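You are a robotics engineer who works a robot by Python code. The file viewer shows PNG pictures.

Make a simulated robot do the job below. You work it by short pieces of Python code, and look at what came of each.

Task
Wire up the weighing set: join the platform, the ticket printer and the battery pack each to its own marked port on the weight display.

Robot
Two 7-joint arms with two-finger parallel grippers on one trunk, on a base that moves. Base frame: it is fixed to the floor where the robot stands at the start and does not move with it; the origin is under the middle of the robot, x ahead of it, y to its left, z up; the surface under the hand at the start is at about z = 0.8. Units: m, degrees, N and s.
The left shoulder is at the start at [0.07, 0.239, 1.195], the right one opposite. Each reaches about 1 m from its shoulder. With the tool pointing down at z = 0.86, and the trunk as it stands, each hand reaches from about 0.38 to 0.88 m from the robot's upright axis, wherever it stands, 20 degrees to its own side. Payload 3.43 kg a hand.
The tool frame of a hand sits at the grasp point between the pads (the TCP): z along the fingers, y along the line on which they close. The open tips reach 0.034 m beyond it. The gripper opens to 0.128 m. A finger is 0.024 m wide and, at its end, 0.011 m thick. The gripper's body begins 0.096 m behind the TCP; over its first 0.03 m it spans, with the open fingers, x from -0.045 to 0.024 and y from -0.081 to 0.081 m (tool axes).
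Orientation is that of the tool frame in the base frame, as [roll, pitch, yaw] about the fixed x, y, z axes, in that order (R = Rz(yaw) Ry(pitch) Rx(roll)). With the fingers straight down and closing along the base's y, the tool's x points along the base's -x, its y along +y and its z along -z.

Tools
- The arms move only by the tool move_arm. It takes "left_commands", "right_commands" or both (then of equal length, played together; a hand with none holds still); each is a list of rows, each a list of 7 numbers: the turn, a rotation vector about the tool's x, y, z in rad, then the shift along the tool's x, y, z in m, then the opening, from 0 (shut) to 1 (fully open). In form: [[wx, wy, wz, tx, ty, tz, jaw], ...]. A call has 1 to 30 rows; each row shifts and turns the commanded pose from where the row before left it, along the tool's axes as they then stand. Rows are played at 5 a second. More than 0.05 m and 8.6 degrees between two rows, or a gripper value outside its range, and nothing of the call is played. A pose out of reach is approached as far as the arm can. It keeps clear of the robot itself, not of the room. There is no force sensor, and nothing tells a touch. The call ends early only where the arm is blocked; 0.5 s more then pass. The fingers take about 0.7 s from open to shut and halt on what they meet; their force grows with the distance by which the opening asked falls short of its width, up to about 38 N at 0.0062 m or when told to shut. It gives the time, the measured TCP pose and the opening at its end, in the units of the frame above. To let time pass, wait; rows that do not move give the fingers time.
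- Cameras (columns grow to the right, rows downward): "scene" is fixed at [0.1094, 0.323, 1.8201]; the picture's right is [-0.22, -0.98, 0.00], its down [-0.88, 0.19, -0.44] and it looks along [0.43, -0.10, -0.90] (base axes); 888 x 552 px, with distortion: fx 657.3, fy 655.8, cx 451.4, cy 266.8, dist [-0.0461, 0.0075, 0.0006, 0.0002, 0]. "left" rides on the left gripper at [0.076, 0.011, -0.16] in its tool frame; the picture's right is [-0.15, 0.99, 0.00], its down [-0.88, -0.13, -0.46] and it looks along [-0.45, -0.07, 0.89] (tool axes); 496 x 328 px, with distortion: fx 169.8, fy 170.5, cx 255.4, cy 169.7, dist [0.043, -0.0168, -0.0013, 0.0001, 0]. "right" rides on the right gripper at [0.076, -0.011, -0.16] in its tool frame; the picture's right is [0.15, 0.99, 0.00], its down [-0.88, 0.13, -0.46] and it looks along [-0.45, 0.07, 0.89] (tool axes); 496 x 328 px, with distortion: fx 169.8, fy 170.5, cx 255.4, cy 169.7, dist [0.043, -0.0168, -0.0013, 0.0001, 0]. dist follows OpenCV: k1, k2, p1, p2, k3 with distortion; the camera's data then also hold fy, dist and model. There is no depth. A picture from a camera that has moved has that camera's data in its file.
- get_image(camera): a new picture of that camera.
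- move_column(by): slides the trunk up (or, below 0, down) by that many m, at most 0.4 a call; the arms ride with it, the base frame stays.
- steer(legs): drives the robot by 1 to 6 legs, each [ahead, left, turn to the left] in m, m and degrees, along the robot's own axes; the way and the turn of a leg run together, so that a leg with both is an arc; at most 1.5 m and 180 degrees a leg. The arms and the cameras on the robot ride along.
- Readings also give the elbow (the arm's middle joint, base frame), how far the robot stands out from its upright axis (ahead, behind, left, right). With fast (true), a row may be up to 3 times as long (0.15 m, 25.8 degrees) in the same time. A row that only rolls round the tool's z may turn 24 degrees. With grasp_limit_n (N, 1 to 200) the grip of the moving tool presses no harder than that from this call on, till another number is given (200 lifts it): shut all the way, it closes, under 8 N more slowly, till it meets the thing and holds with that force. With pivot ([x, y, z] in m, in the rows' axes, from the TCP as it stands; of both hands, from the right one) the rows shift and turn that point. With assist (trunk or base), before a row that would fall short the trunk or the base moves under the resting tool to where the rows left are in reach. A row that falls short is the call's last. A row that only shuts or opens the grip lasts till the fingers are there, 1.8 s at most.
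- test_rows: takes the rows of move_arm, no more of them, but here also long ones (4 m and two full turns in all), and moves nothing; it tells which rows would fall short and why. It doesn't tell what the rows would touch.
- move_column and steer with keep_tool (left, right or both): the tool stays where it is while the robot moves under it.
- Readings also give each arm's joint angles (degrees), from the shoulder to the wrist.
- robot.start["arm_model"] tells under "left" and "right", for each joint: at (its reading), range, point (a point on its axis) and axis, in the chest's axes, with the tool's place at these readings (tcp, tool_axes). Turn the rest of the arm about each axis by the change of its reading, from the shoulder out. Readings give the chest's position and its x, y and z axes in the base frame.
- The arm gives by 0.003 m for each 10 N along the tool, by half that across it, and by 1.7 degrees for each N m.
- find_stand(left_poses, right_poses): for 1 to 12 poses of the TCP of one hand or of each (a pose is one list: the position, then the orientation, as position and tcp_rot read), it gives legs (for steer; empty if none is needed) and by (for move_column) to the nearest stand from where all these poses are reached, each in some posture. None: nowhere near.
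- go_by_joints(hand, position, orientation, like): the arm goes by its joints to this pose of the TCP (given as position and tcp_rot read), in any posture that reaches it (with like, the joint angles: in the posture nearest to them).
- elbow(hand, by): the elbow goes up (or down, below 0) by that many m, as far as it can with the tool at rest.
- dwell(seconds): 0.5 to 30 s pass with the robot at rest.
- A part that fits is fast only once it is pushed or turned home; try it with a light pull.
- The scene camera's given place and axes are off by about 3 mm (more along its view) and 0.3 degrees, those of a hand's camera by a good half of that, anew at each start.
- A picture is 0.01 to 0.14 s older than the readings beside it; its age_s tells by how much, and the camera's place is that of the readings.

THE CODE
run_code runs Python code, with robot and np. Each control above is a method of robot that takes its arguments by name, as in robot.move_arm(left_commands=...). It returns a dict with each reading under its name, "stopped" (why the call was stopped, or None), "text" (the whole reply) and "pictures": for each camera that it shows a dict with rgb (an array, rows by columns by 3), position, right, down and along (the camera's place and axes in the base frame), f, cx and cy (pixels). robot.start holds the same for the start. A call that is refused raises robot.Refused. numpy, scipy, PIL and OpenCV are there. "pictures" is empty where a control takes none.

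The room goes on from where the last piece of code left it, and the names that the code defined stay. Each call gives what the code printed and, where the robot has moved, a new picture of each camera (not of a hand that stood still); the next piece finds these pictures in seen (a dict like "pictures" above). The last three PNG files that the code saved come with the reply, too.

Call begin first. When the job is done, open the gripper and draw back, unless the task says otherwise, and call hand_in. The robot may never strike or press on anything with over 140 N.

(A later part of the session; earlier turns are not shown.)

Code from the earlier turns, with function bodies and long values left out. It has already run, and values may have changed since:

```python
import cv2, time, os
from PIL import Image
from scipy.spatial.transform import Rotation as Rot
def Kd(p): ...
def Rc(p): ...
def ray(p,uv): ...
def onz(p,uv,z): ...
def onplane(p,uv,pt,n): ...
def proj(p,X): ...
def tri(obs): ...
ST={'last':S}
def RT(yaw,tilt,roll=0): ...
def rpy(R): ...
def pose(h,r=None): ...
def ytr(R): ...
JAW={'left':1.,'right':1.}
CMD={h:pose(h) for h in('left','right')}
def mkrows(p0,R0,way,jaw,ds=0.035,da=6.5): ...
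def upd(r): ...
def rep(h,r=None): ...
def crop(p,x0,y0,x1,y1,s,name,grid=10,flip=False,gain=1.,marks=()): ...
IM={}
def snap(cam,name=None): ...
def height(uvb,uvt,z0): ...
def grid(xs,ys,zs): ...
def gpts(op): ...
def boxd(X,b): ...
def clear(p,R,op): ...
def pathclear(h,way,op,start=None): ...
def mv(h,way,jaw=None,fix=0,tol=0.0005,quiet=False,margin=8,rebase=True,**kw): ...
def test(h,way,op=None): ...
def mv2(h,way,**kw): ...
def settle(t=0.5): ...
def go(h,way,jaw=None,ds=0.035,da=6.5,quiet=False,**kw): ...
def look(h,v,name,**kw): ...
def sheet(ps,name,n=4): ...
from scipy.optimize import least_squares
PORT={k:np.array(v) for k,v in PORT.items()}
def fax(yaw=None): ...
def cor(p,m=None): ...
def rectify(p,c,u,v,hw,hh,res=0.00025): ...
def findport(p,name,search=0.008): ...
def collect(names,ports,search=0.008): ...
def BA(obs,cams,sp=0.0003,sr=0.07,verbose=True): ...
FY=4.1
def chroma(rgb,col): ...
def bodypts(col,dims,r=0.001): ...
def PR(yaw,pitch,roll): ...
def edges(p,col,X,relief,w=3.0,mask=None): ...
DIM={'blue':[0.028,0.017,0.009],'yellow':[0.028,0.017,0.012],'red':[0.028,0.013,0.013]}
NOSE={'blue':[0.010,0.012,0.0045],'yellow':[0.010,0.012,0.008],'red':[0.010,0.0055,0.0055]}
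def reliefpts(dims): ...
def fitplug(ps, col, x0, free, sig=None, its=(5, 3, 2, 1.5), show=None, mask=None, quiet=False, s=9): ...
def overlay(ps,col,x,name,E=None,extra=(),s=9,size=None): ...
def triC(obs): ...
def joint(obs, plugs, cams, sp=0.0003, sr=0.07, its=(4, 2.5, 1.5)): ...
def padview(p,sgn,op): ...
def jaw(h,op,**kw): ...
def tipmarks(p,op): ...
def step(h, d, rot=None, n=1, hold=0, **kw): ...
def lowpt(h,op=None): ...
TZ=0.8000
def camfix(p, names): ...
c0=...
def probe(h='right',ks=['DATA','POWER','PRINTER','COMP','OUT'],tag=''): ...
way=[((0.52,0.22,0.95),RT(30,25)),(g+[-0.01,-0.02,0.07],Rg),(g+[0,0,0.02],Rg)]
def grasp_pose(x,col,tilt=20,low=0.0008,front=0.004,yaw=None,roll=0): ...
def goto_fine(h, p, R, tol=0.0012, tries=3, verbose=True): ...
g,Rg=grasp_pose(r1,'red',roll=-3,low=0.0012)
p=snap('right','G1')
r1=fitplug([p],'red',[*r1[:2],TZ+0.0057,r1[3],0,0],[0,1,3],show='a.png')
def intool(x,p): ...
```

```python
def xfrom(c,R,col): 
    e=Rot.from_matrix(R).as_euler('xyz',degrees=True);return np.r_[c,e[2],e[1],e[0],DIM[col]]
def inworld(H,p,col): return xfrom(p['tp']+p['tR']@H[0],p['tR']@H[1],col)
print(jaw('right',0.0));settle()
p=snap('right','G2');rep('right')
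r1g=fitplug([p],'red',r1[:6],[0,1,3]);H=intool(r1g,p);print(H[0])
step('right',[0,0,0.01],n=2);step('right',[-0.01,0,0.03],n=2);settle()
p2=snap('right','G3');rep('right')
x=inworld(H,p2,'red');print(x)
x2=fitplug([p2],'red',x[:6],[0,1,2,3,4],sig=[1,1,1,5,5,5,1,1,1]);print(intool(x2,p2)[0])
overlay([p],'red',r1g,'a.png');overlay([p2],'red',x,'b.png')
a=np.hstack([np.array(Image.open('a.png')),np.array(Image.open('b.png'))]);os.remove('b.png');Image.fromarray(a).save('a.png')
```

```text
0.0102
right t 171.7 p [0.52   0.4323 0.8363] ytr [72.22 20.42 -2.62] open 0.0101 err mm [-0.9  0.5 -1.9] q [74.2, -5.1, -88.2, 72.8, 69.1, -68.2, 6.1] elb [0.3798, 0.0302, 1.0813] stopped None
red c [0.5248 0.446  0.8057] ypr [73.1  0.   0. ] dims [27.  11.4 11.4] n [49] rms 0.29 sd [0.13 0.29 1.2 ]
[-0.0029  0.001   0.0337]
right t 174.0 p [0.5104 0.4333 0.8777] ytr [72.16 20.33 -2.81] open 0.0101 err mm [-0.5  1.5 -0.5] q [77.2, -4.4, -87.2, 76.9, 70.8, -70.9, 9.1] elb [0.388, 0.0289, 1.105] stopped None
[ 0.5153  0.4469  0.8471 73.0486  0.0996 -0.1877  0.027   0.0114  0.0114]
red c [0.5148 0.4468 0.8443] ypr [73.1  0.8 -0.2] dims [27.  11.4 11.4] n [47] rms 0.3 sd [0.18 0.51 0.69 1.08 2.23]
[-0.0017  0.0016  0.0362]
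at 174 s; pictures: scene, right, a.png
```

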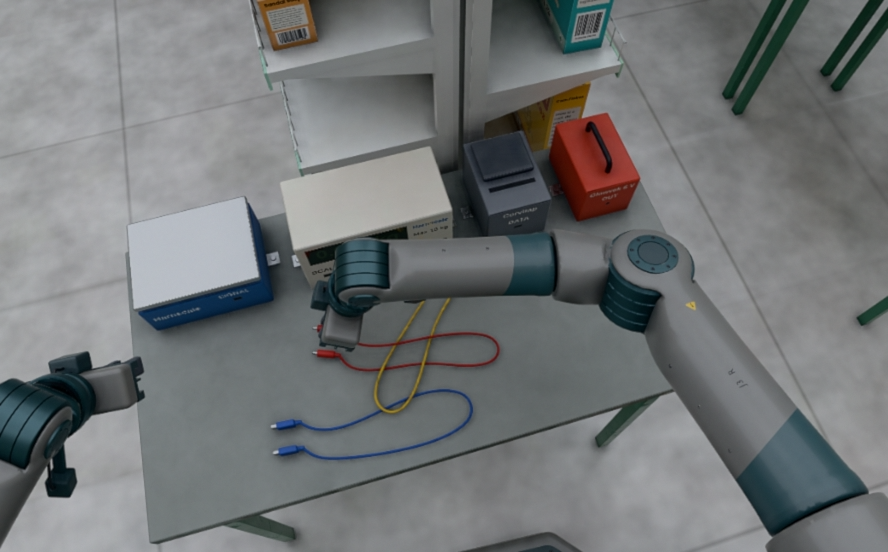

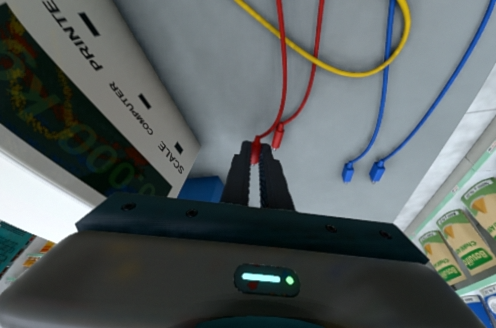

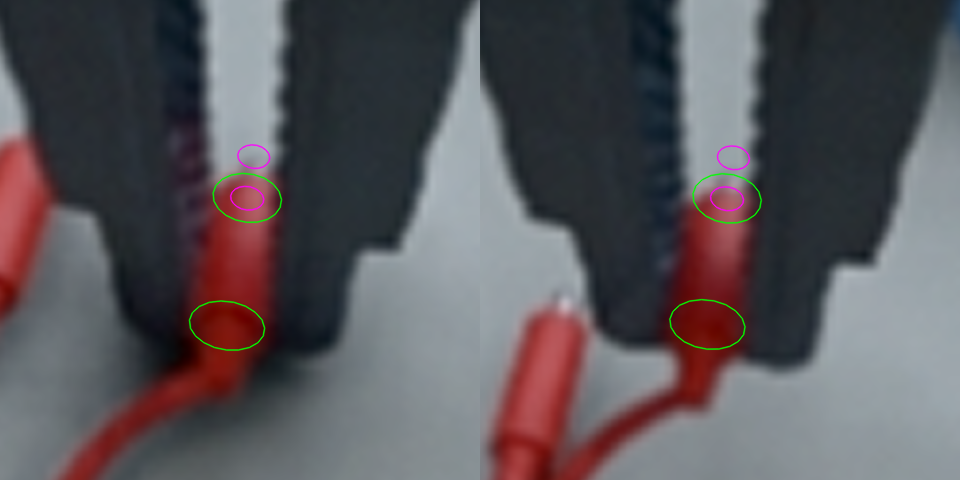

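```python
for n in ['E1','E3','E6','JR','G0','G1','G2','G3']:
    p=IM[n];print(n,np.round(p['tR'].T@(p['position']-p['tp'])*1e3,2),np.round(Rot.from_matrix(p['tR'].T@Rc(p)).as_euler('xyz',degrees=True),2),p['age_s'])
Image.fromarray(np.hstack([crop(IM[n],232,128,280,176,12,None,flip=True,gain=1.4) for n in('G1','G2','G3')])).save('a.png')
```

```text
E1 [  74.8   -11.26 -161.68] [-26.99  -0.05  81.77] 0.052
E3 [  75.36  -10.57 -158.4 ] [-27.12   0.02  81.65] 0.037
E6 [  77.    -11.41 -158.09] [-27.25  -0.09  81.54] 0.037
JR [  76.38  -10.29 -159.08] [-27.22   0.01  81.62] 0.051
G0 [  77.92  -11.49 -160.08] [-27.13   0.06  81.61] 0.023
G1 [  75.99  -10.98 -160.19] [-27.08  -0.14  81.65] 0.048
G2 [  75.08  -11.73 -160.26] [-27.05  -0.03  81.51] 0.032
G3 [  77.36  -11.74 -159.69] [-27.03   0.16  81.58] 0.023
at 174 s; pictures: a.png
```

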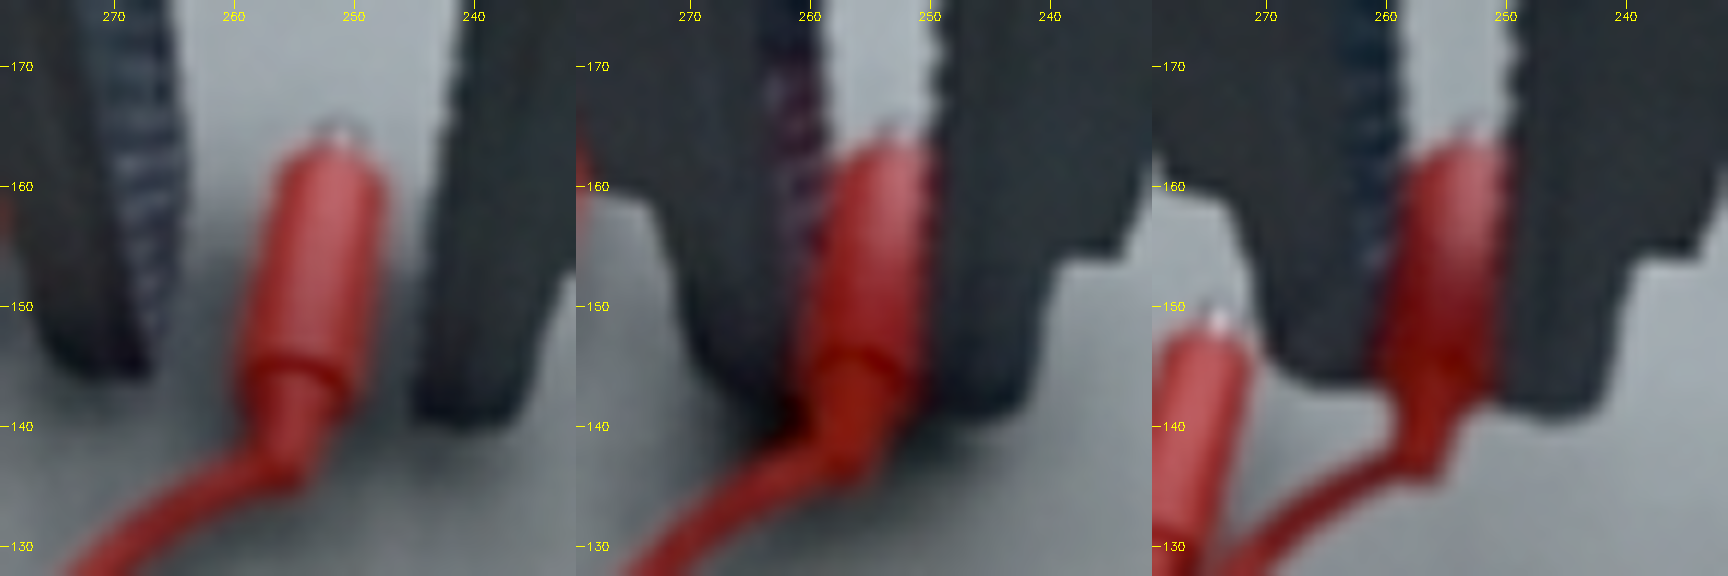

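```python
NOM={}
for h in('left','right'):
    ps=[p for p in IM.values() if p.get('cam')==h]
    t=np.array([p['tR'].T@(p['position']-p['tp']) for p in ps]);Rm=Rot.from_matrix([p['tR'].T@Rc(p) for p in ps])
    NOM[h]=(t.mean(0),Rm.mean().as_matrix());print(h,len(ps),t.mean(0),t.std(0),np.degrees((Rm.mean().inv()*Rm).as_rotvec().std(0)))
way=[((0.49,0.38,0.94),RT(60,20)),((0.50,0.22,1.0),RT(30,20)),((0.52,0.06,0.96),RT(4,20)),((0.56,-0.05,0.90),RT(4.1,20))]
test('right',way)
mv2('right',way,ds=0.025);settle()
```

```text
left 24 [ 0.0758  0.0116 -0.1599] [0.0006 0.0009 0.0007] [0.085  0.0822 0.0627]
right 16 [ 0.0756 -0.0114 -0.1598] [0.0012 0.0009 0.0008] [0.0939 0.1204 0.0808]
4 every row is in reach [(47.9, 'fing-table'), (49.4, 'body-disp'), (60.4, 'fing-bat')]
right t 179.4 p [ 0.5584 -0.0513  0.8989] ytr [ 4.17 20.2   0.19] open 0.0102 err mm [-1.6 -1.3 -1.1] q [74.8, 47.6, -80.5, 108.0, 63.0, -79.8, 56.6] elb [0.2781, -0.3326, 1.1181] stopped None
   clear [(47.9, 'fing-table'), (49.4, 'body-disp'), (60.4, 'fing-bat')]
at 180 s; pictures: scene, right
```

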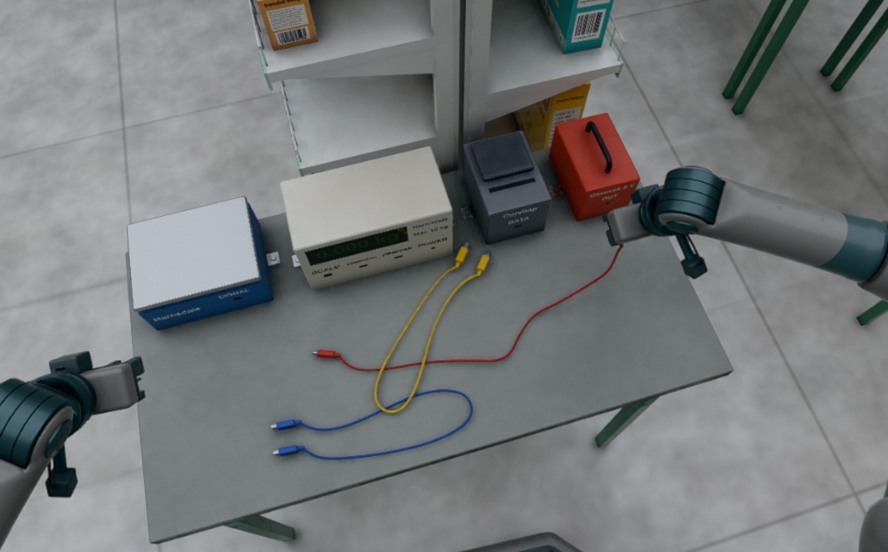

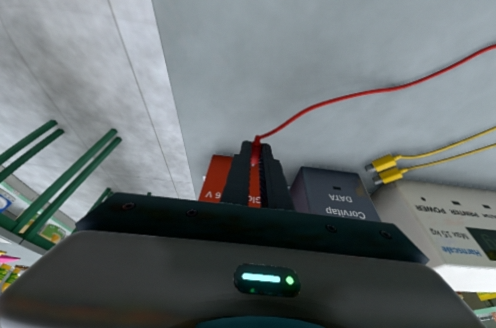

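```python
NOM={'left':(np.array([0.076,0.011,-0.16]),NOM['left'][1]),'right':(np.array([0.076,-0.011,-0.16]),NOM['right'][1])}
def setpose(p,tp,tR):
    q=dict(p);h=p['hand'];q['tp'],q['tR']=tp,tR;q['position']=tp+tR@NOM[h][0];q['right'],q['down'],q['along']=(tR@NOM[h][1]).T;return q
def fuse(p):
    if 'raw' in p or p.get('cam') not in('left','right'): return p
    h=p['cam'];p=dict(p);p['hand']=h;R2=Rc(p)@NOM[h][1].T;t2=p['position']-R2@NOM[h][0]
    p['raw']=(p['tp'],p['tR'],t2,R2)
    return setpose(p,(p['tp']+t2)/2,Rot.from_matrix([p['tR'],R2]).mean().as_matrix())
for n in list(IM): IM[n]=fuse(IM[n])
def snap(cam,name=None):
    r=upd(robot.get_image(camera=cam)); p=r['pictures'][cam]
    if cam in('left','right'):
        p['tp'],p['tR']=pose(cam); p['cam']=cam; p=fuse(p); p['op']=r[cam+'_opening']
    if name: IM[name]=p
    return p
for n in('G1','G2'):
    x=fitplug([IM[n]],'red',[*r1[:2],TZ+0.0057,r1[3],0,0],[0,1,3]);print(IM[n]['tp'],intool(x,IM[n])[0])
Hr=intool(x,IM['G2'])
def tool_for(H,col,port,stand,dy=0,dz=0,yaw=None,roll=0,pitch=0):
    # tool pose that puts the nose end 'stand' before the face
    Rp=PR(FY if yaw is None else yaw,pitch,roll);f,l,u=fax()
    c=PORT[port]+dy*l+dz*u-f*stand-Rp[:,0]*(NOSE[col][0]+DIM[col][0]/2)
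    R=Rp@H[1].T;return c-R@H[0],R
Hr=(Hr[0],RT(0,20.3).T)
t,R=tool_for(Hr,'red','OUT',0.015);print(t,ytr(R))
mv2('right',[(t,R)]);settle()
p=snap('right','H0');overlay([p],'red',inworld(Hr,p,'red'),'a.png',extra=[PORT['OUT']+0.003*np.array([[0,np.cos(a),np.sin(a)] for a in np.linspace(0,6.28,16)])],size=30)
c0=CMD['right'][0].copy()
for d in [(0,0,0)]+[(0,0,-.001)]*3+[(0,0,.0005)]*4+[(0,.0005,0)]*3+[(0,-.0005,0)]*4:
    if any(d): step('right',d,hold=2)
    p=snap('right');t,ks,rms=camfix(p,['DATA','POWER','PRINTER'])
    X=p['tp']+t
    print('cmd',np.round((CMD['right'][0]-c0)*1e3,1),'read',np.round((p['raw'][0]-c0)*1e3,1),'camdata',np.round((p['raw'][2]-c0)*1e3,1),'seen',np.round((X-c0)*1e3,2),len(ks),round(rms,2),np.round(findport(p,'DATA')['uv'],2))
```

```text
red c [0.5264 0.4442 0.8057] ypr [72.6  0.   0. ] dims [27.  11.4 11.4] n [48] rms 0.17 sd [0.12 0.25 0.4 ]
[0.5207 0.4316 0.8365] [-0.0022 -0.0003  0.0337]
red c [0.5242 0.4457 0.8057] ypr [73.2  0.   0. ] dims [27.  11.4 11.4] n [48] rms 0.29 sd [0.13 0.3  1.16]
[0.5205 0.4325 0.8365] [-0.0021  0.0019  0.0336]
[ 0.5931 -0.069   0.8767] [ 4.1 20.3  0. ]
right t 180.8 p [ 0.5929 -0.0716  0.8766] ytr [ 4.13 20.2   0.09] open 0.0102 err mm [-0.2 -2.6 -0.1] q [74.0, 46.5, -81.6, 100.0, 63.1, -75.3, 50.8] elb [0.2761, -0.3246, 1.1135] stopped None
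   clear [(28.6, 'fing-bat'), (40.6, 'fing-table'), (63.8, 'body-bat')]
Traceback (most recent call last):
  File "code34", line 28, in <module>
    p=snap('right','H0');overlay([p],'red',inworld(Hr,p,'red'),'a.png',extra=[PORT['OUT']+0.003*np.array([[0,np.cos(a),np.sin(a)] for a in np.linspace(0,6.28,16)])],size=30)
  File "code34", line 14, in snap
    p['tp'],p['tR']=pose(cam); p['cam']=cam; p=fuse(p); p['op']=r[cam+'_opening']
                                                                ~^^^^^^^^^^^^^^^^
KeyError: 'right_opening'
at 181 s; pictures: scene, right
```

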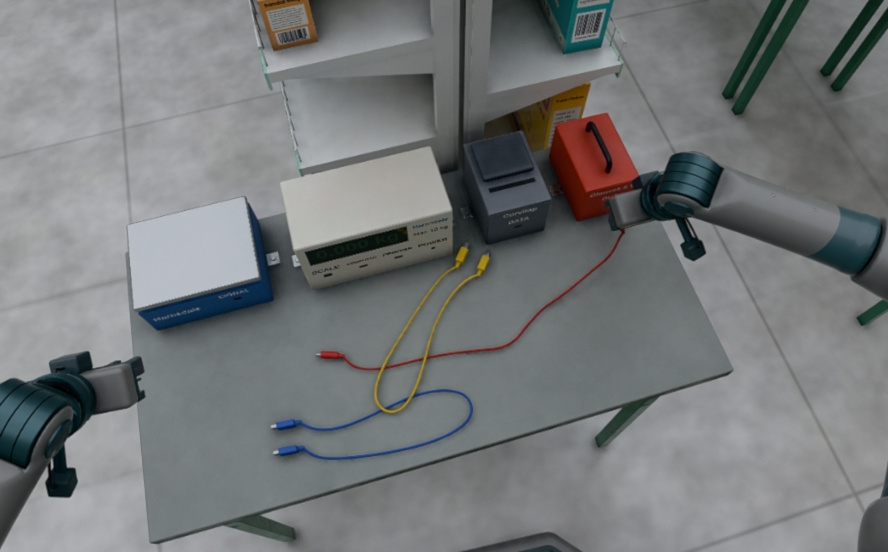

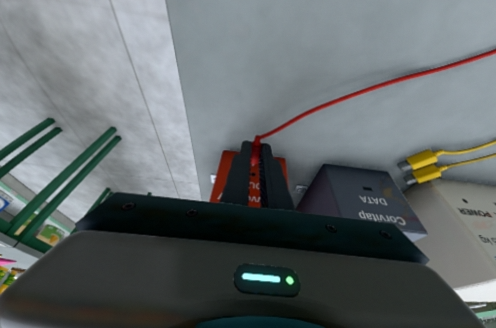

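```python
def snap(cam,name=None):
    r=robot.get_image(camera=cam); p=r['pictures'][cam]
    if cam in('left','right'):
        p['tp'],p['tR']=pose(cam); p['cam']=cam; p=fuse(p); p['op']=ST['last'][cam+'_opening']
    if name: IM[name]=p
    return p
def portpoly(k):
    f,l,u=fax()
    if k in('OUT','POWER'): return PORT[k]+0.003*np.array([l*np.cos(a)+u*np.sin(a) for a in np.linspace(0,6.28,16)])
    w,h=(0.0063,0.0043) if k in('SCALE','SIGNAL') else (0.0063,0.0026)
    return PORT[k]+np.array([l*a*w+u*b*h for a,b in((1,1),(1,-1),(-1,-1),(-1,1))])
p=snap('right','H0');overlay([p],'red',inworld(Hr,p,'red'),'a.png',extra=[portpoly('OUT')],size=30)
c0=CMD['right'][0].copy()
for d in [(0,0,0)]+[(0,0,-.001)]*3+[(0,0,.0005)]*4+[(0,.0005,0)]*3+[(0,-.0005,0)]*4:
    if any(d): step('right',d,hold=2)
    p=snap('right');t,ks,rms=camfix(p,['DATA','POWER','PRINTER'])
    X=p['tp']+t
    print('cmd',np.round((CMD['right'][0]-c0)*1e3,1),'read',np.round((p['raw'][0]-c0)*1e3,1),'camdata',np.round((p['raw'][2]-c0)*1e3,1),'seen',np.round((X-c0)*1e3,2),len(ks),round(rms,2),np.round(findport(p,'DATA')['uv'],2))
```

```text
cmd [0. 0. 0.] read [-0.2 -3.  -0.4] camdata [ 0.  -2.5 -0.9] seen [ 0.5  -2.5  -0.27] 2 0.05 [367.02 188.32]
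cmd [ 0.  0. -1.] read [-1.1 -0.7 -0.7] camdata [-0.2 -1.  -0.7] seen [ 0.77 -1.26 -1.28] 2 0.06 [366.62 188.73]
cmd [ 0.  0. -2.] read [-0.1 -0.1 -3.2] camdata [ 0.3 -0.1 -4.4] seen [ 0.4  -0.55 -3.57] 2 0.01 [366.65 189.79]
cmd [ 0.  0. -3.] read [-0.7 -0.4 -4.4] camdata [-0.2 -1.  -4.8] seen [ 0.44 -0.22 -4.49] 2 0.02 [366.66 190.4 ]
cmd [ 0.   0.  -2.5] read [-0.7 -0.5 -4.4] camdata [-0.3 -1.  -4.8] seen [ 0.39 -0.37 -4.46] 2 0.02 [366.73 190.42]
cmd [ 0.  0. -2.] read [-1.1  0.4 -3.2] camdata [-1.2 -2.2 -2.7] seen [-0.07 -0.69 -3.28] 2 0.0 [366.44 189.9 ]
cmd [ 0.   0.  -1.5] read [-1.1  0.3 -3.1] camdata [-1.2 -2.3 -2.6] seen [-0.07 -0.79 -3.14] 2 0.01 [366.47 189.85]
cmd [ 0.  0. -1.] read [-1.1  0.3 -3.2] camdata [-1.2 -2.3 -2.7] seen [-0.06 -0.73 -3.17] 2 0.01 [366.45 189.89]
cmd [ 0.   0.5 -1. ] read [-1.2  0.2 -1.5] camdata [-0.8 -0.6 -2.3] seen [-0.17 -0.06 -2.14] 2 0.03 [365.61 189.28]
cmd [ 0.  1. -1.] read [-1.2  0.3 -1.7] camdata [-0.7 -0.5 -2.6] seen [-0.12  0.16 -2.35] 2 0.04 [365.55 189.39]
cmd [ 0.   1.5 -1. ] read [-1.5  0.8 -0.9] camdata [ 0.   1.4 -1.9] seen [-0.1   1.05 -2.34] 2 0.02 [364.98 189.28]
cmd [ 0.  1. -1.] read [-1.1 -0.2 -1.8] camdata [-0.2 -0.  -3.3] seen [ 0.82  0.02 -2.55] 2 0.03 [365.97 189.04]
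cmd [ 0.   0.5 -1. ] read [-1.1 -0.3 -1.8] camdata [-0.4 -0.  -3.3] seen [ 0.58 -0.2  -2.29] 2 0.05 [366.02 189.12]
cmd [ 0.  0. -1.] read [-0.2 -1.  -2.6] camdata [-0.2 -0.7 -3.8] seen [ 0.66 -1.74 -2.81] 2 0.03 [367.26 189.48]
cmd [ 0.  -0.5 -1. ] read [ 0.5  0.4 -2.9] camdata [ 1.1  0.2 -3.9] seen [ 1.31 -0.27 -3.  ] 2 0.03 [366.59 189.26]
at 191 s; pictures: scene, a.png
```

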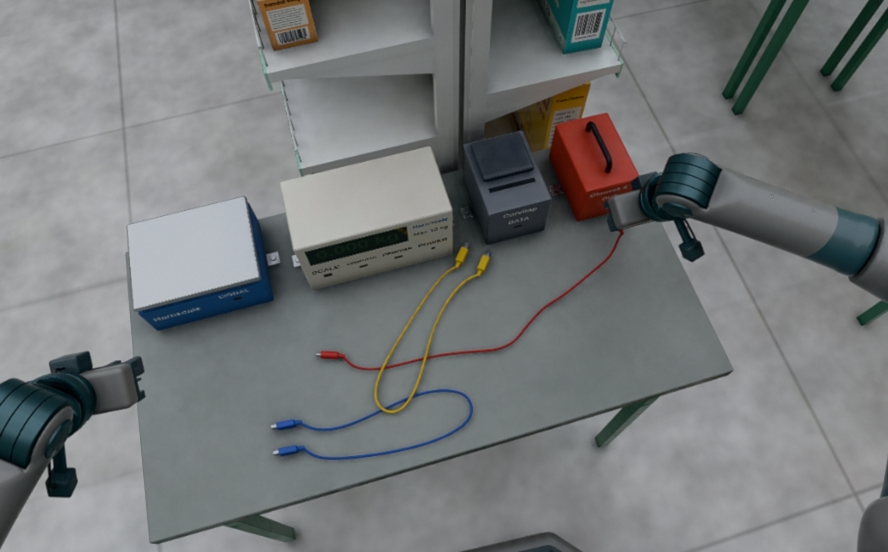

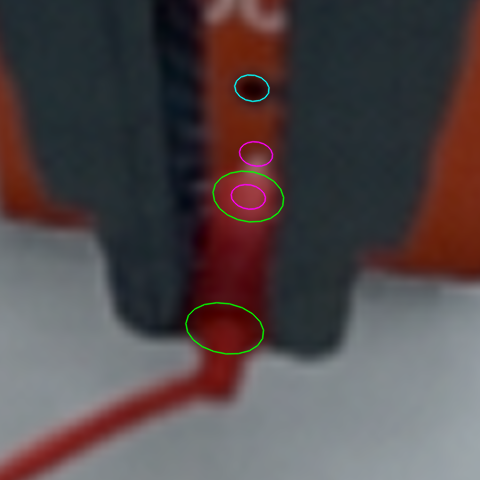

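```python
def locate(p,target=None,skip=(),verbose=False):
    U=[]
    for k in PORT:
        if k in skip: continue
        u0=proj(cor(p),PORT[k]);v=(PORT[k]-p['position']);v=v/np.linalg.norm(v)
        if v@p['along']<0.55: continue
        d=findport(p,k,0.004) if k!=target else findtarget(p,k)
        if d and d['ok'] and np.linalg.norm(d['uv']-u0)<3.5: U.append((k,d['uv']))
    def mk(t): return setpose(p,p['tp']+t[:3],Rot.from_rotvec(t[3:]).as_matrix()@p['tR'])
    def res(t):
        q=cor(mk(t))
        return np.concatenate([(proj(q,PORT[k])-u)/(0.12 if k==target else 0.25) for k,u in U]+[t[:3]/0.0007,t[3:]/np.radians(0.1)])
    s=least_squares(res,np.zeros(6),x_scale=1e-3,loss='soft_l1',f_scale=2);q=mk(s.x);q['U']=U
    if verbose: print('  locate',[(k,np.round(proj(cor(q),PORT[k])-u,2).tolist()) for k,u in U],'shift',np.round(s.x[:3]*1e3,2),np.round(np.degrees(s.x[3:]),2))
    return q
def findtarget(p,k):
    # port seen through the gap of the fingers: centre of the dark spot within a tight window
    c=cor(p);f,l,up=fax();w,h=(0.003,0.003) if k in('OUT','POWER') else ((0.0063,0.0043) if k in('SCALE','SIGNAL') else (0.0063,0.0026))
    im,A,B,uv=rectify(c,PORT[k],l,up,0.014,0.012);g=im.astype(float);g=g[...,0] if k=='OUT' else g[...,2] if k=='SIGNAL' else g.mean(2)
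    def model(a,b):
        d=np.hypot(A-a,B-b)-w if k in('OUT','POWER') else np.maximum(np.abs(A-a)-w,np.abs(B-b)-h)
        return 1/(1+np.exp(np.clip(d/0.00055,-30,30))),d
    best=None
    for a in np.arange(-.003,.0031,.00025):
        for b in np.arange(-.004,.0041,.00025):
            m,d=model(a,b);W=d<0.0014;cc=np.corrcoef(m[W],-g[W])[0,1]
            if best is None or cc>best[0]: best=(cc,a,b)
    def cost(v):
        m,d=model(*(v*1e-3));W=1/(1+np.exp(np.clip((d-0.0014)/0.0002,-30,30)));mm=m-(W*m).sum()/W.sum();gg=g-(W*g).sum()/W.sum()
        return (W*mm*gg).sum()/np.sqrt((W*mm*mm).sum()*(W*gg*gg).sum())
    from scipy.optimize import minimize
    s=minimize(cost,np.array(best[1:])*1e3,method='Nelder-Mead',options=dict(xatol=.02,fatol=1e-4,initial_simplex=np.array(best[1:])*1e3+np.array([[0,0],[.2,0],[0,.2]])))
    X=PORT[k]+s.x[0]*1e-3*l+s.x[1]*1e-3*up
    return dict(uv=proj(c,X),ok=-s.fun>0.75,cc=-s.fun,X=X)
def nose_rel(H,p,col,port):
    x=inworld(H,p,col);R=PR(*x[3:6]);n=x[:3]+R[:,0]*(DIM[col][0]/2+NOSE[col][0]);f,l,u=fax();d=n-PORT[port]
    return np.array([d@f,d@l,d@u]),x
def observe(h,H,col,port,use_target=True,name=None,skip=(),verbose=True):
    p=snap(h);q=locate(p,port if use_target else None,skip=tuple(skip)+(() if use_target else (port,)),verbose=verbose);d,x=nose_rel(H,q,col,port)
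    if name: IM[name]=q
    f,l,u=fax();e=q['tp']-CMD[h][0]
    print('nose (in,left,up) mm',np.round(d*1e3,2),'plug ypr',np.round(x[3:6],2),'hand-cmd',np.round(np.array([e@f,e@l,e@u])*1e3,1),'open',ST['last'][h+'_opening'])
    return d,x,q
def fstep(h,d,**kw):
    f,l,u=fax();return step(h,d[0]*f+d[1]*l+d[2]*u,**kw)
d,x,q=observe('right',Hr,'red','OUT')
fstep('right',[-0.007-d[0],-d[1],-d[2]],n=2,hold=2)
d,x,q=observe('right',Hr,'red','OUT')
overlay([q],'red',x,'a.png',extra=[portpoly('OUT')],size=20)
Image.fromarray(np.hstack([np.array(Image.open('a.png')),crop(q,234,135,274,175,12,None,flip=True,gain=1.4)])).save('a.png')
```

```text
locate [('POWER', [0.02, 0.05]), ('DATA', [-0.1, 0.01])] shift [ 0.46 -0.37  0.15] [ 0.02 -0.01 -0.03]
nose (in,left,up) mm [-13.85  -0.02  -3.36] plug ypr [4.14 0.18 0.16] hand-cmd [ 1.3  0.4 -2.3] open 0.0101
  locate [('POWER', [-0.04, 0.05]), ('DATA', [-0.05, 0.0]), ('OUT', [0.02, 0.0])] shift [ 0.5   0.12 -0.08] [ 0.   -0.   -0.05]
nose (in,left,up) mm [-8.16 -1.13  0.31] plug ypr [4.11 0.18 0.12] hand-cmd [ 0.1 -0.7 -1.9] open 0.0101
at 192 s; pictures: scene, right, a.png
```

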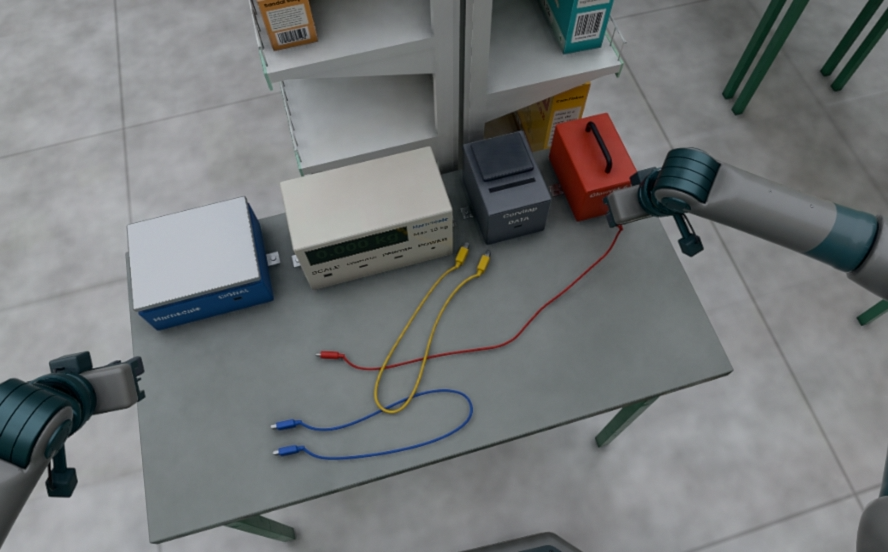

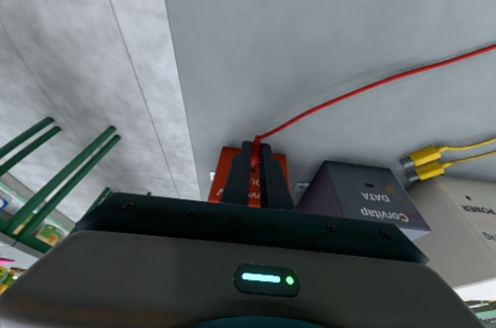

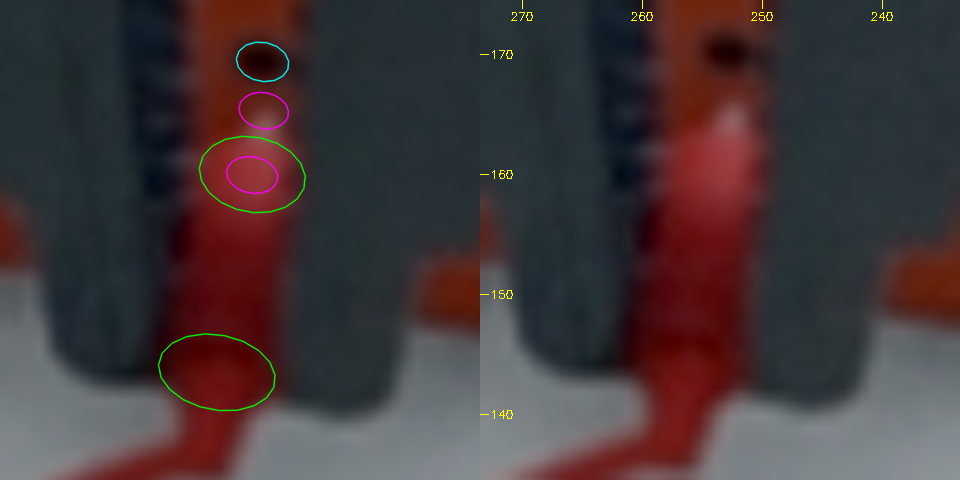

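```python
def align(h,H,col,port,stand,tol=0.0006,tries=6,use_target=True,off=(0,0)):
    for i in range(tries):
        d,x,q=observe(h,H,col,port,use_target,verbose=False);e=np.array([-stand,off[0],off[1]])-d
        if np.abs(e[1:]).max()<tol and abs(e[0])<0.0012: break
        if np.abs(e).max()>0.02: print('too far');break
        e[1:]*=0.75;fstep(h,e,hold=2)
    return d,x,q
def show(qs,H,col,port,name='a.png'):
    ims=[]
    for q in qs:
        overlay([q],col,inworld(H,q,col),name,extra=[portpoly(port)],size=20);a=np.array(Image.open(name));u=proj(cor(q),inworld(H,q,col)[:3]);u=np.round(u).astype(int)
        ims.append(np.vstack([a,crop(q,u[0]-20,u[1]-17,u[0]+20,u[1]+23,12,None,flip=True,gain=1.4)]))
    Image.fromarray(np.hstack(ims)).save(name)
d,x,q0=align('right',Hr,'red','OUT',0.006)
d,x,q1=align('right',Hr,'red','OUT',0.002,use_target=False)
qs=[q1]
for i in range(3):
    fstep('right',[0.002,0,0],hold=2);d,x,q=observe('right',Hr,'red','OUT',False,verbose=False);qs.append(q)
show(qs,Hr,'red','OUT')
```

```text
nose (in,left,up) mm [-8.14 -1.09  0.26] plug ypr [4.11 0.18 0.12] hand-cmd [ 0.1 -0.7 -2. ] open 0.0101
nose (in,left,up) mm [-5.39  0.52  0.11] plug ypr [4.08 0.19 0.11] hand-cmd [ 0.8  0.1 -1.9] open 0.0103
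nose (in,left,up) mm [-5.62 -0.19  0.6 ] plug ypr [4.1  0.18 0.1 ] hand-cmd [ 0.5 -0.6 -1.5] open 0.0103
nose (in,left,up) mm [-2.68 -0.29  0.53] plug ypr [4.07 0.2  0.13] hand-cmd [-0.2 -0.8 -1.1] open 0.0105
nose (in,left,up) mm [-0.59  0.31  0.72] plug ypr [4.12 0.19 0.12] hand-cmd [-0.1 -0.2 -0.9] open 0.0105
nose (in,left,up) mm [1.68 0.83 0.12] plug ypr [4.13 0.15 0.09] hand-cmd [ 0.2  0.3 -1.5] open 0.0105
nose (in,left,up) mm [ 2.62  0.37 -0.26] plug ypr [4.16 0.25 0.19] hand-cmd [-0.8 -0.2 -1.8] open 0.0105
at 196 s; pictures: scene, right, a.png
```

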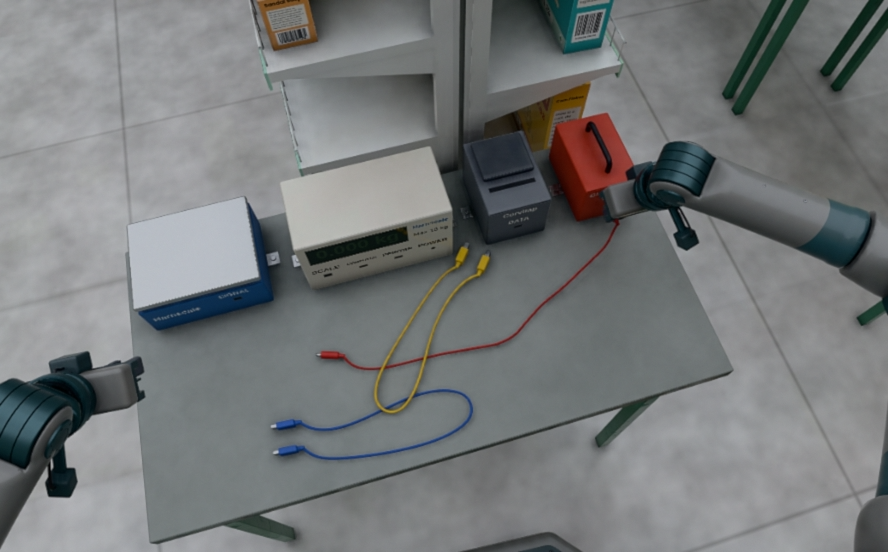

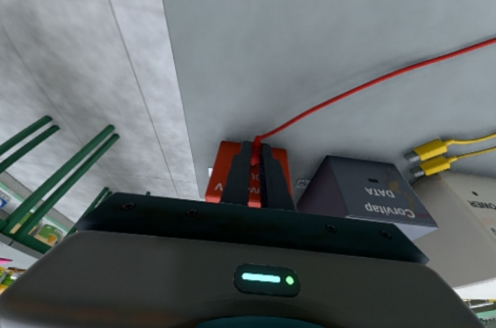

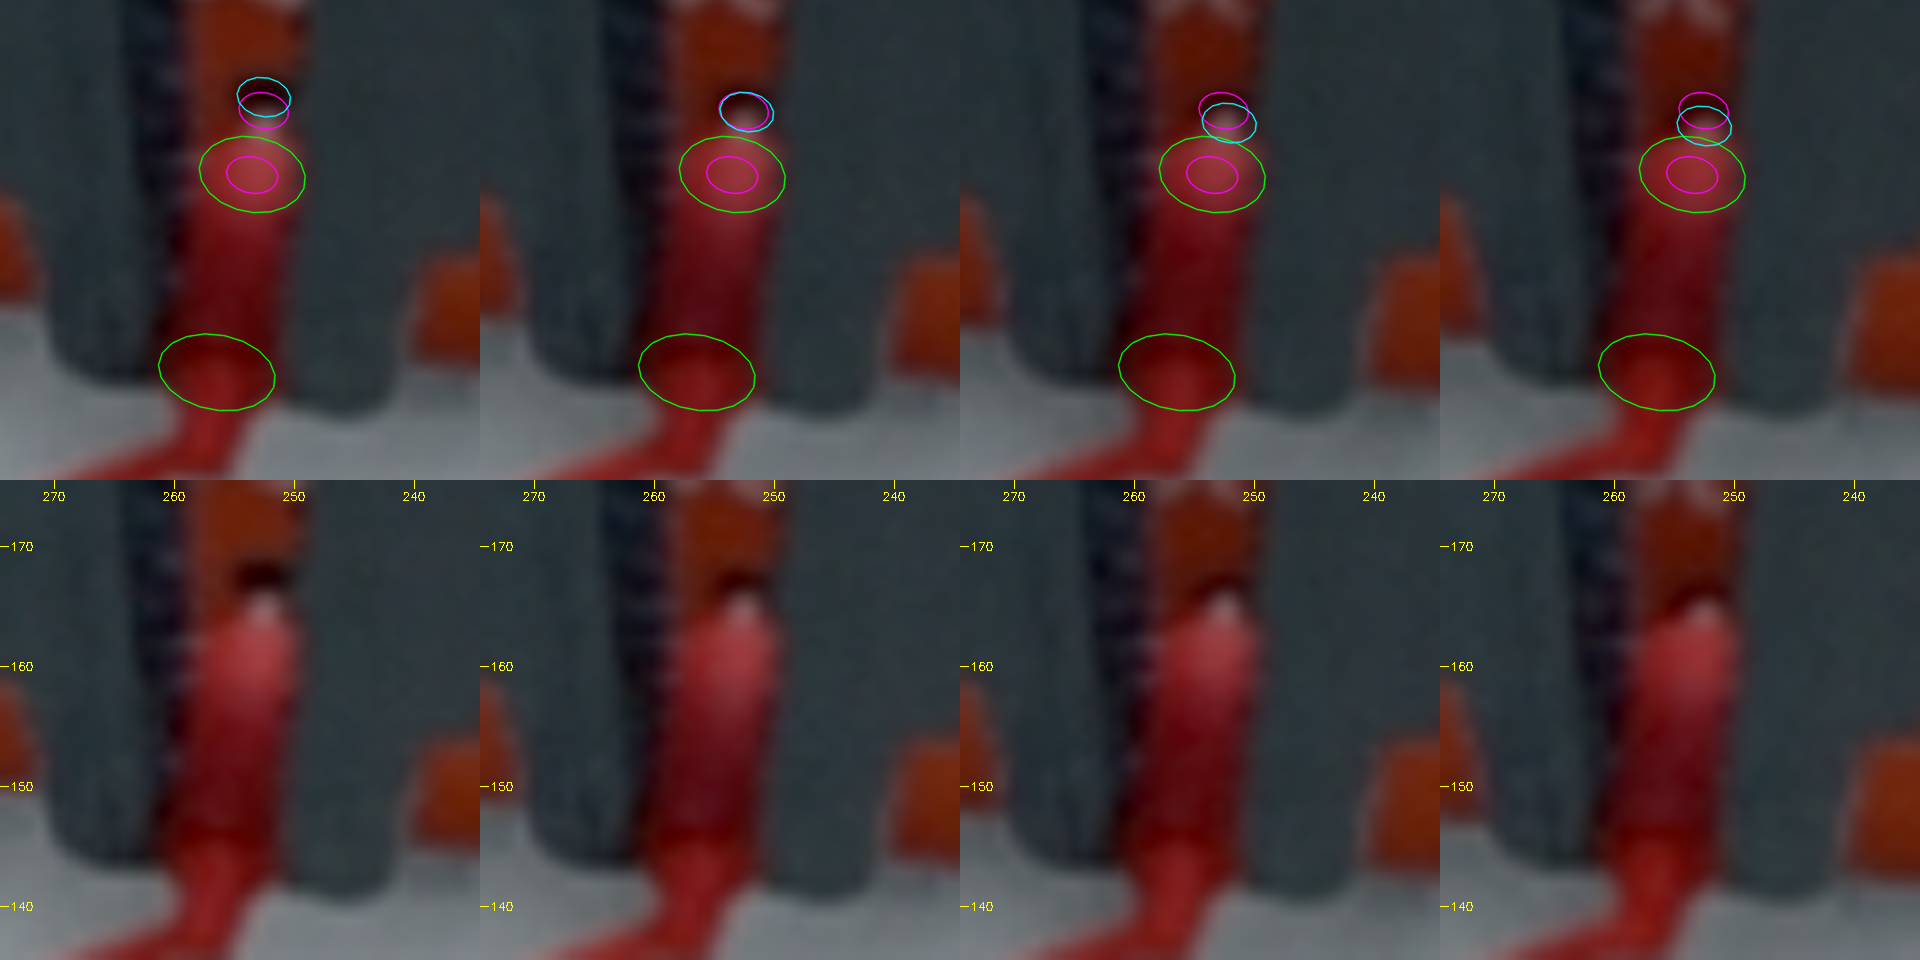

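```python
def feed(h,H,col,port,n,ds=0.002,maxlag=0.004):
    qs=[];f,l,u=fax()
    for i in range(n):
        fstep(h,[ds,0,0],hold=2);d,x,q=observe(h,H,col,port,False,verbose=False);qs.append(q)
        if (CMD[h][0]-q['tp'])@f>maxlag: print('lagging');break
    return qs
qs=feed('right',Hr,'red','OUT',5)
show(qs[-4:],Hr,'red','OUT')
```

```text
nose (in,left,up) mm [ 4.    0.22 -0.11] plug ypr [4.22 0.42 0.24] hand-cmd [-1.4 -0.5 -1.6] open 0.0105
nose (in,left,up) mm [ 5.01  0.67 -0.37] plug ypr [4.24 0.41 0.21] hand-cmd [-2.3 -0.  -1.8] open 0.0105
nose (in,left,up) mm [ 5.57  0.23 -0.2 ] plug ypr [4.12 0.67 0.11] hand-cmd [-3.6 -0.3 -1.5] open 0.0105
nose (in,left,up) mm [ 7.31  0.83 -0.36] plug ypr [4.22 0.87 0.1 ] hand-cmd [-3.8  0.2 -1.5] open 0.0105
nose (in,left,up) mm [ 9.8   0.59 -0.4 ] plug ypr [4.19 0.84 0.2 ] hand-cmd [-3.3 -0.1 -1.6] open 0.0105
at 200 s; pictures: scene, right, a.png
```

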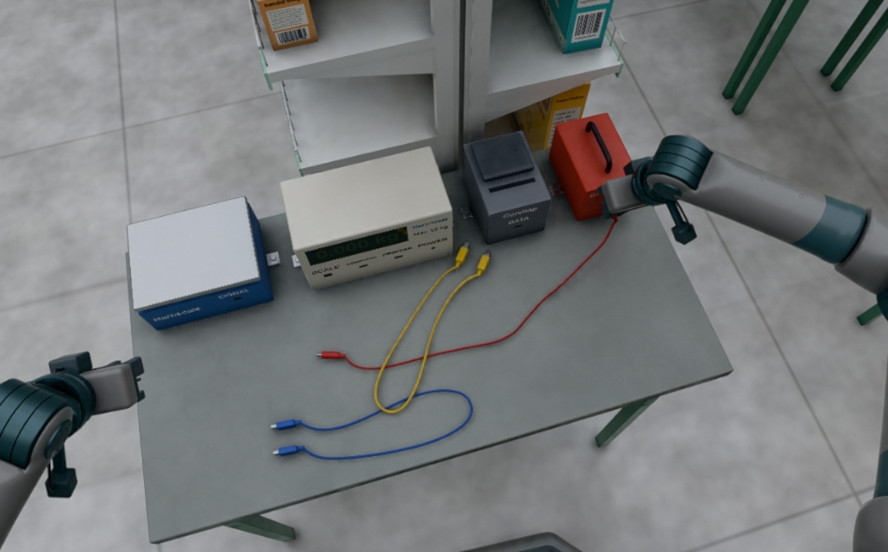

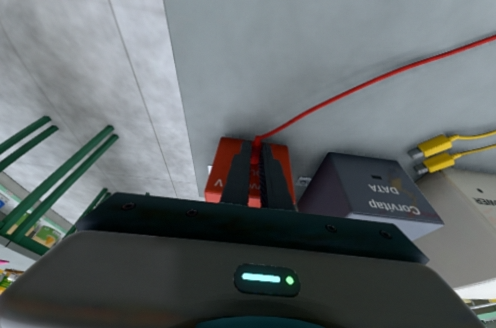

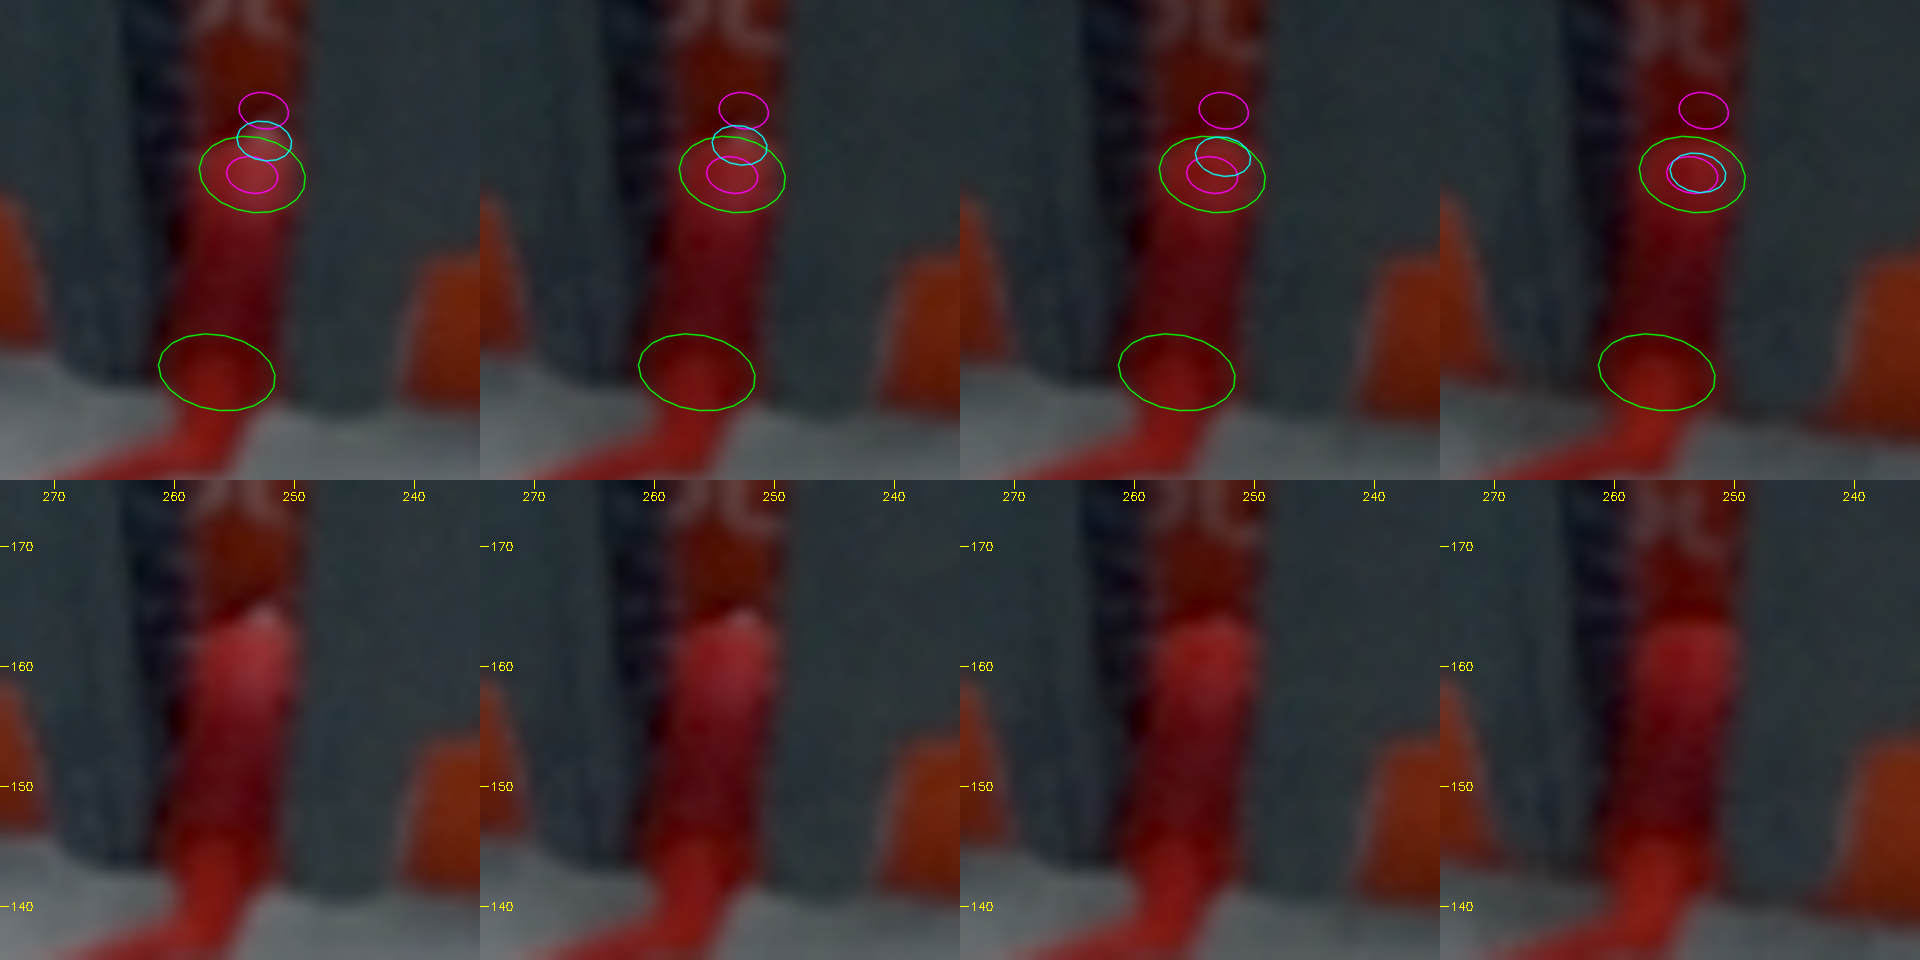

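```python
qs=feed('right',Hr,'red','OUT',3,ds=0.0015,maxlag=0.0065)
show(qs[-4:],Hr,'red','OUT')
```

```text
nose (in,left,up) mm [11.24  0.56 -0.32] plug ypr [4.17 0.82 0.16] hand-cmd [-3.4 -0.1 -1.5] open 0.0105
nose (in,left,up) mm [11.36  0.32 -0.4 ] plug ypr [4.18 0.88 0.2 ] hand-cmd [-4.7 -0.3 -1.6] open 0.0105
nose (in,left,up) mm [11.67  0.75 -0.79] plug ypr [4.27 1.21 0.19] hand-cmd [-5.7  0.1 -1.7] open 0.0105
at 202 s; pictures: scene, a.png
```

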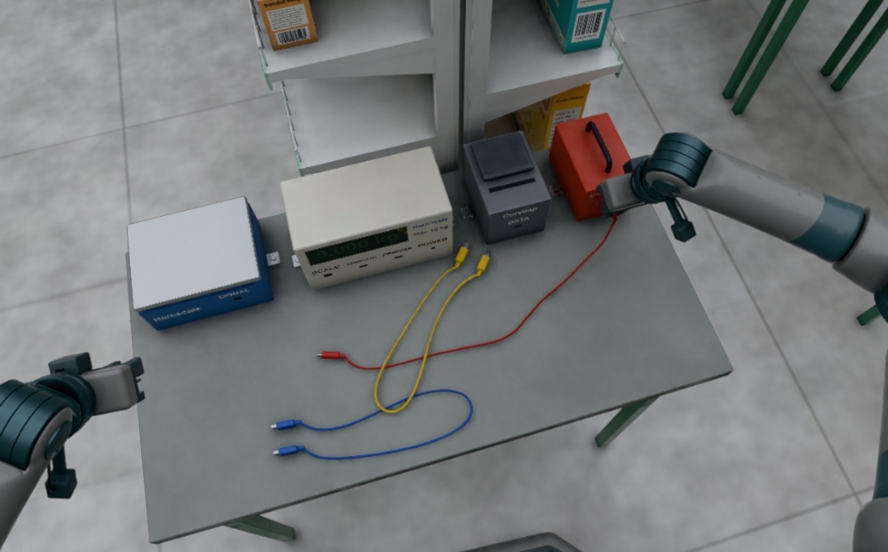

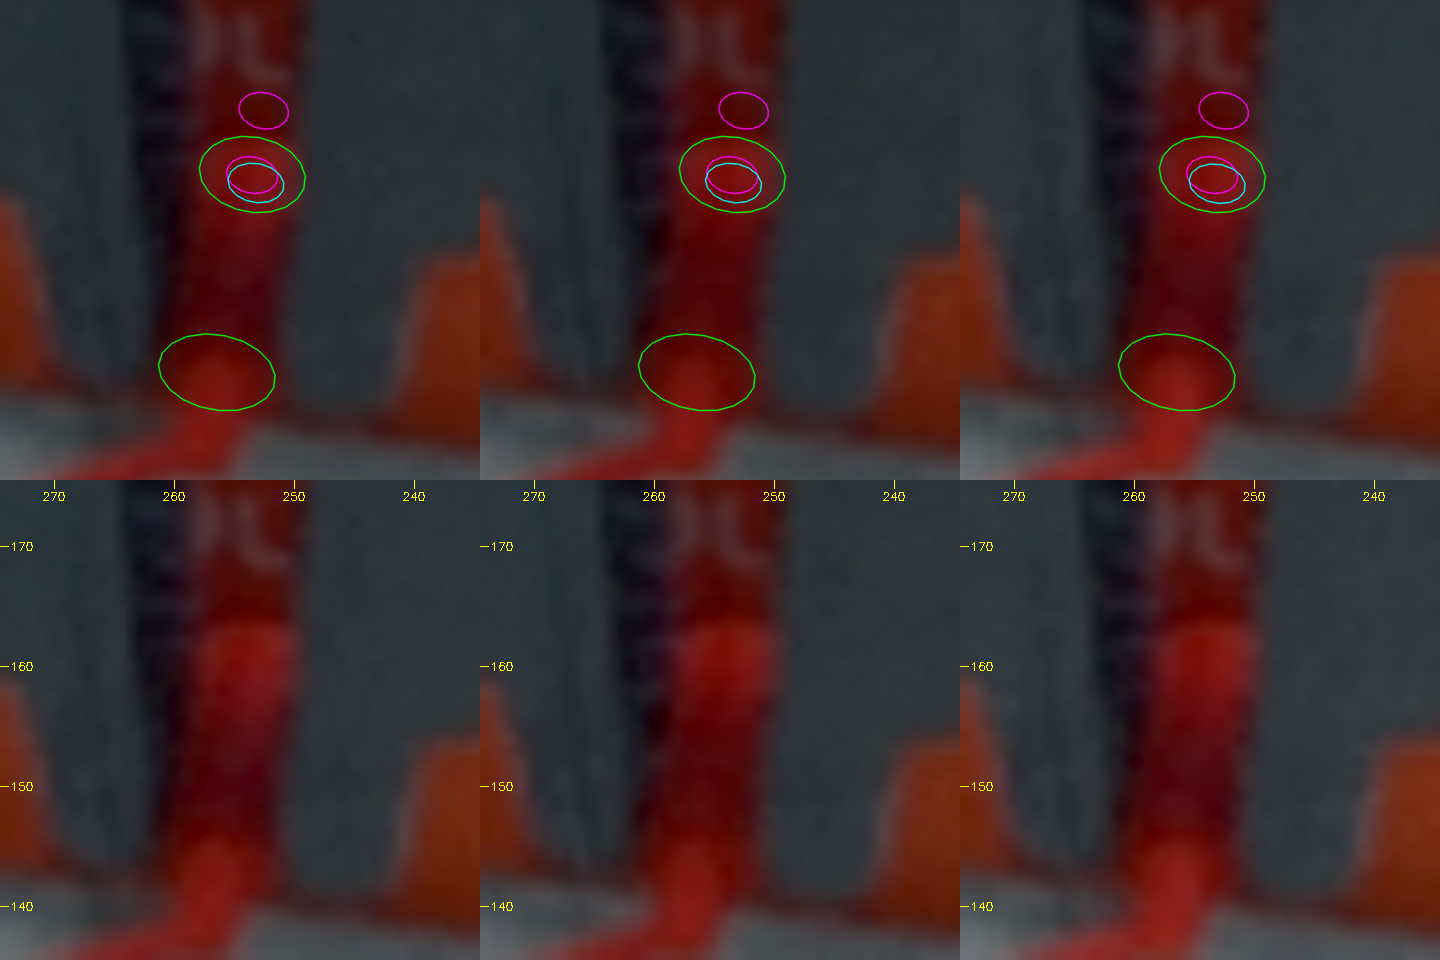

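```python
def finish(h,H,col,port,pull=0.0012,push=0.005,openby=0.012):
    f,l,u=fax();d0,x,q=observe(h,H,col,port,False,verbose=False);lag=(CMD[h][0]-q['tp'])@f
    fstep(h,[-(lag-0.0005),0,0],n=2,hold=2);print('relaxed');observe(h,H,col,port,False,verbose=False)
    fstep(h,[-0.0005-pull,0,0],hold=3);print('pulled');observe(h,H,col,port,False,verbose=False)
    fstep(h,[pull+push,0,0],n=3,hold=2);print('pushed');observe(h,H,col,port,False,verbose=False)
    fstep(h,[-push+0.001,0,0],n=2,hold=2);print('relaxed');observe(h,H,col,port,False,verbose=False)
    jaw(h,DIM[col][1]+openby);settle()
finish('right',Hr,'red','OUT')
p=snap('right','I0')
fstep('right',[-0.004,0,0.012],n=2);fstep('right',[-0.02,0,0.03],n=2)
mv2('right',[((0.55,-0.10,0.92),RT(30,30)),((0.57,-0.12,0.885),RT(50,45))]);settle()
p2=snap('right','I1');u=proj(cor(p2),PORT['OUT'])
Image.fromarray(np.hstack([crop(p,229,125,279,175,12,None,flip=True,gain=1.4),crop(p2,int(u[0])-20,int(u[1])-30,int(u[0])+40,int(u[1])+20,12,None,flip=True,gain=1.4)])).save('a.png')
```

```text
nose (in,left,up) mm [11.67  0.69 -0.79] plug ypr [4.28 1.21 0.2 ] hand-cmd [-5.7 -0.  -1.7] open 0.0105
relaxed
nose (in,left,up) mm [11.61  0.28 -0.22] plug ypr [4.16 0.57 0.1 ] hand-cmd [-0.9 -0.3 -1.6] open 0.0105
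pulled
nose (in,left,up) mm [11.6   0.41 -0.49] plug ypr [4.24 0.22 0.26] hand-cmd [ 0.6 -0.3 -2.1] open 0.0105
pushed
nose (in,left,up) mm [11.95  0.76 -0.75] plug ypr [4.34 0.82 0.31] hand-cmd [-4.9 -0.  -2. ] open 0.0105
relaxed
nose (in,left,up) mm [11.68  0.51 -0.47] plug ypr [4.16 0.58 0.19] hand-cmd [-1.3 -0.1 -1.8] open 0.0105
right t 211.7 p [ 0.5698 -0.1205  0.882 ] ytr [50.03 45.1  -0.07] open 0.0239 err mm [-0.2 -0.5 -3. ] q [63.4, 64.2, -76.2, 99.0, 94.7, -38.9, -25.1] elb [0.167, -0.4074, 1.1085] stopped None
   clear [(27.5, 'fing-bat'), (52.5, 'fing-table'), (94.1, 'fing-pr')]
at 212 s; pictures: scene, right, a.png
```

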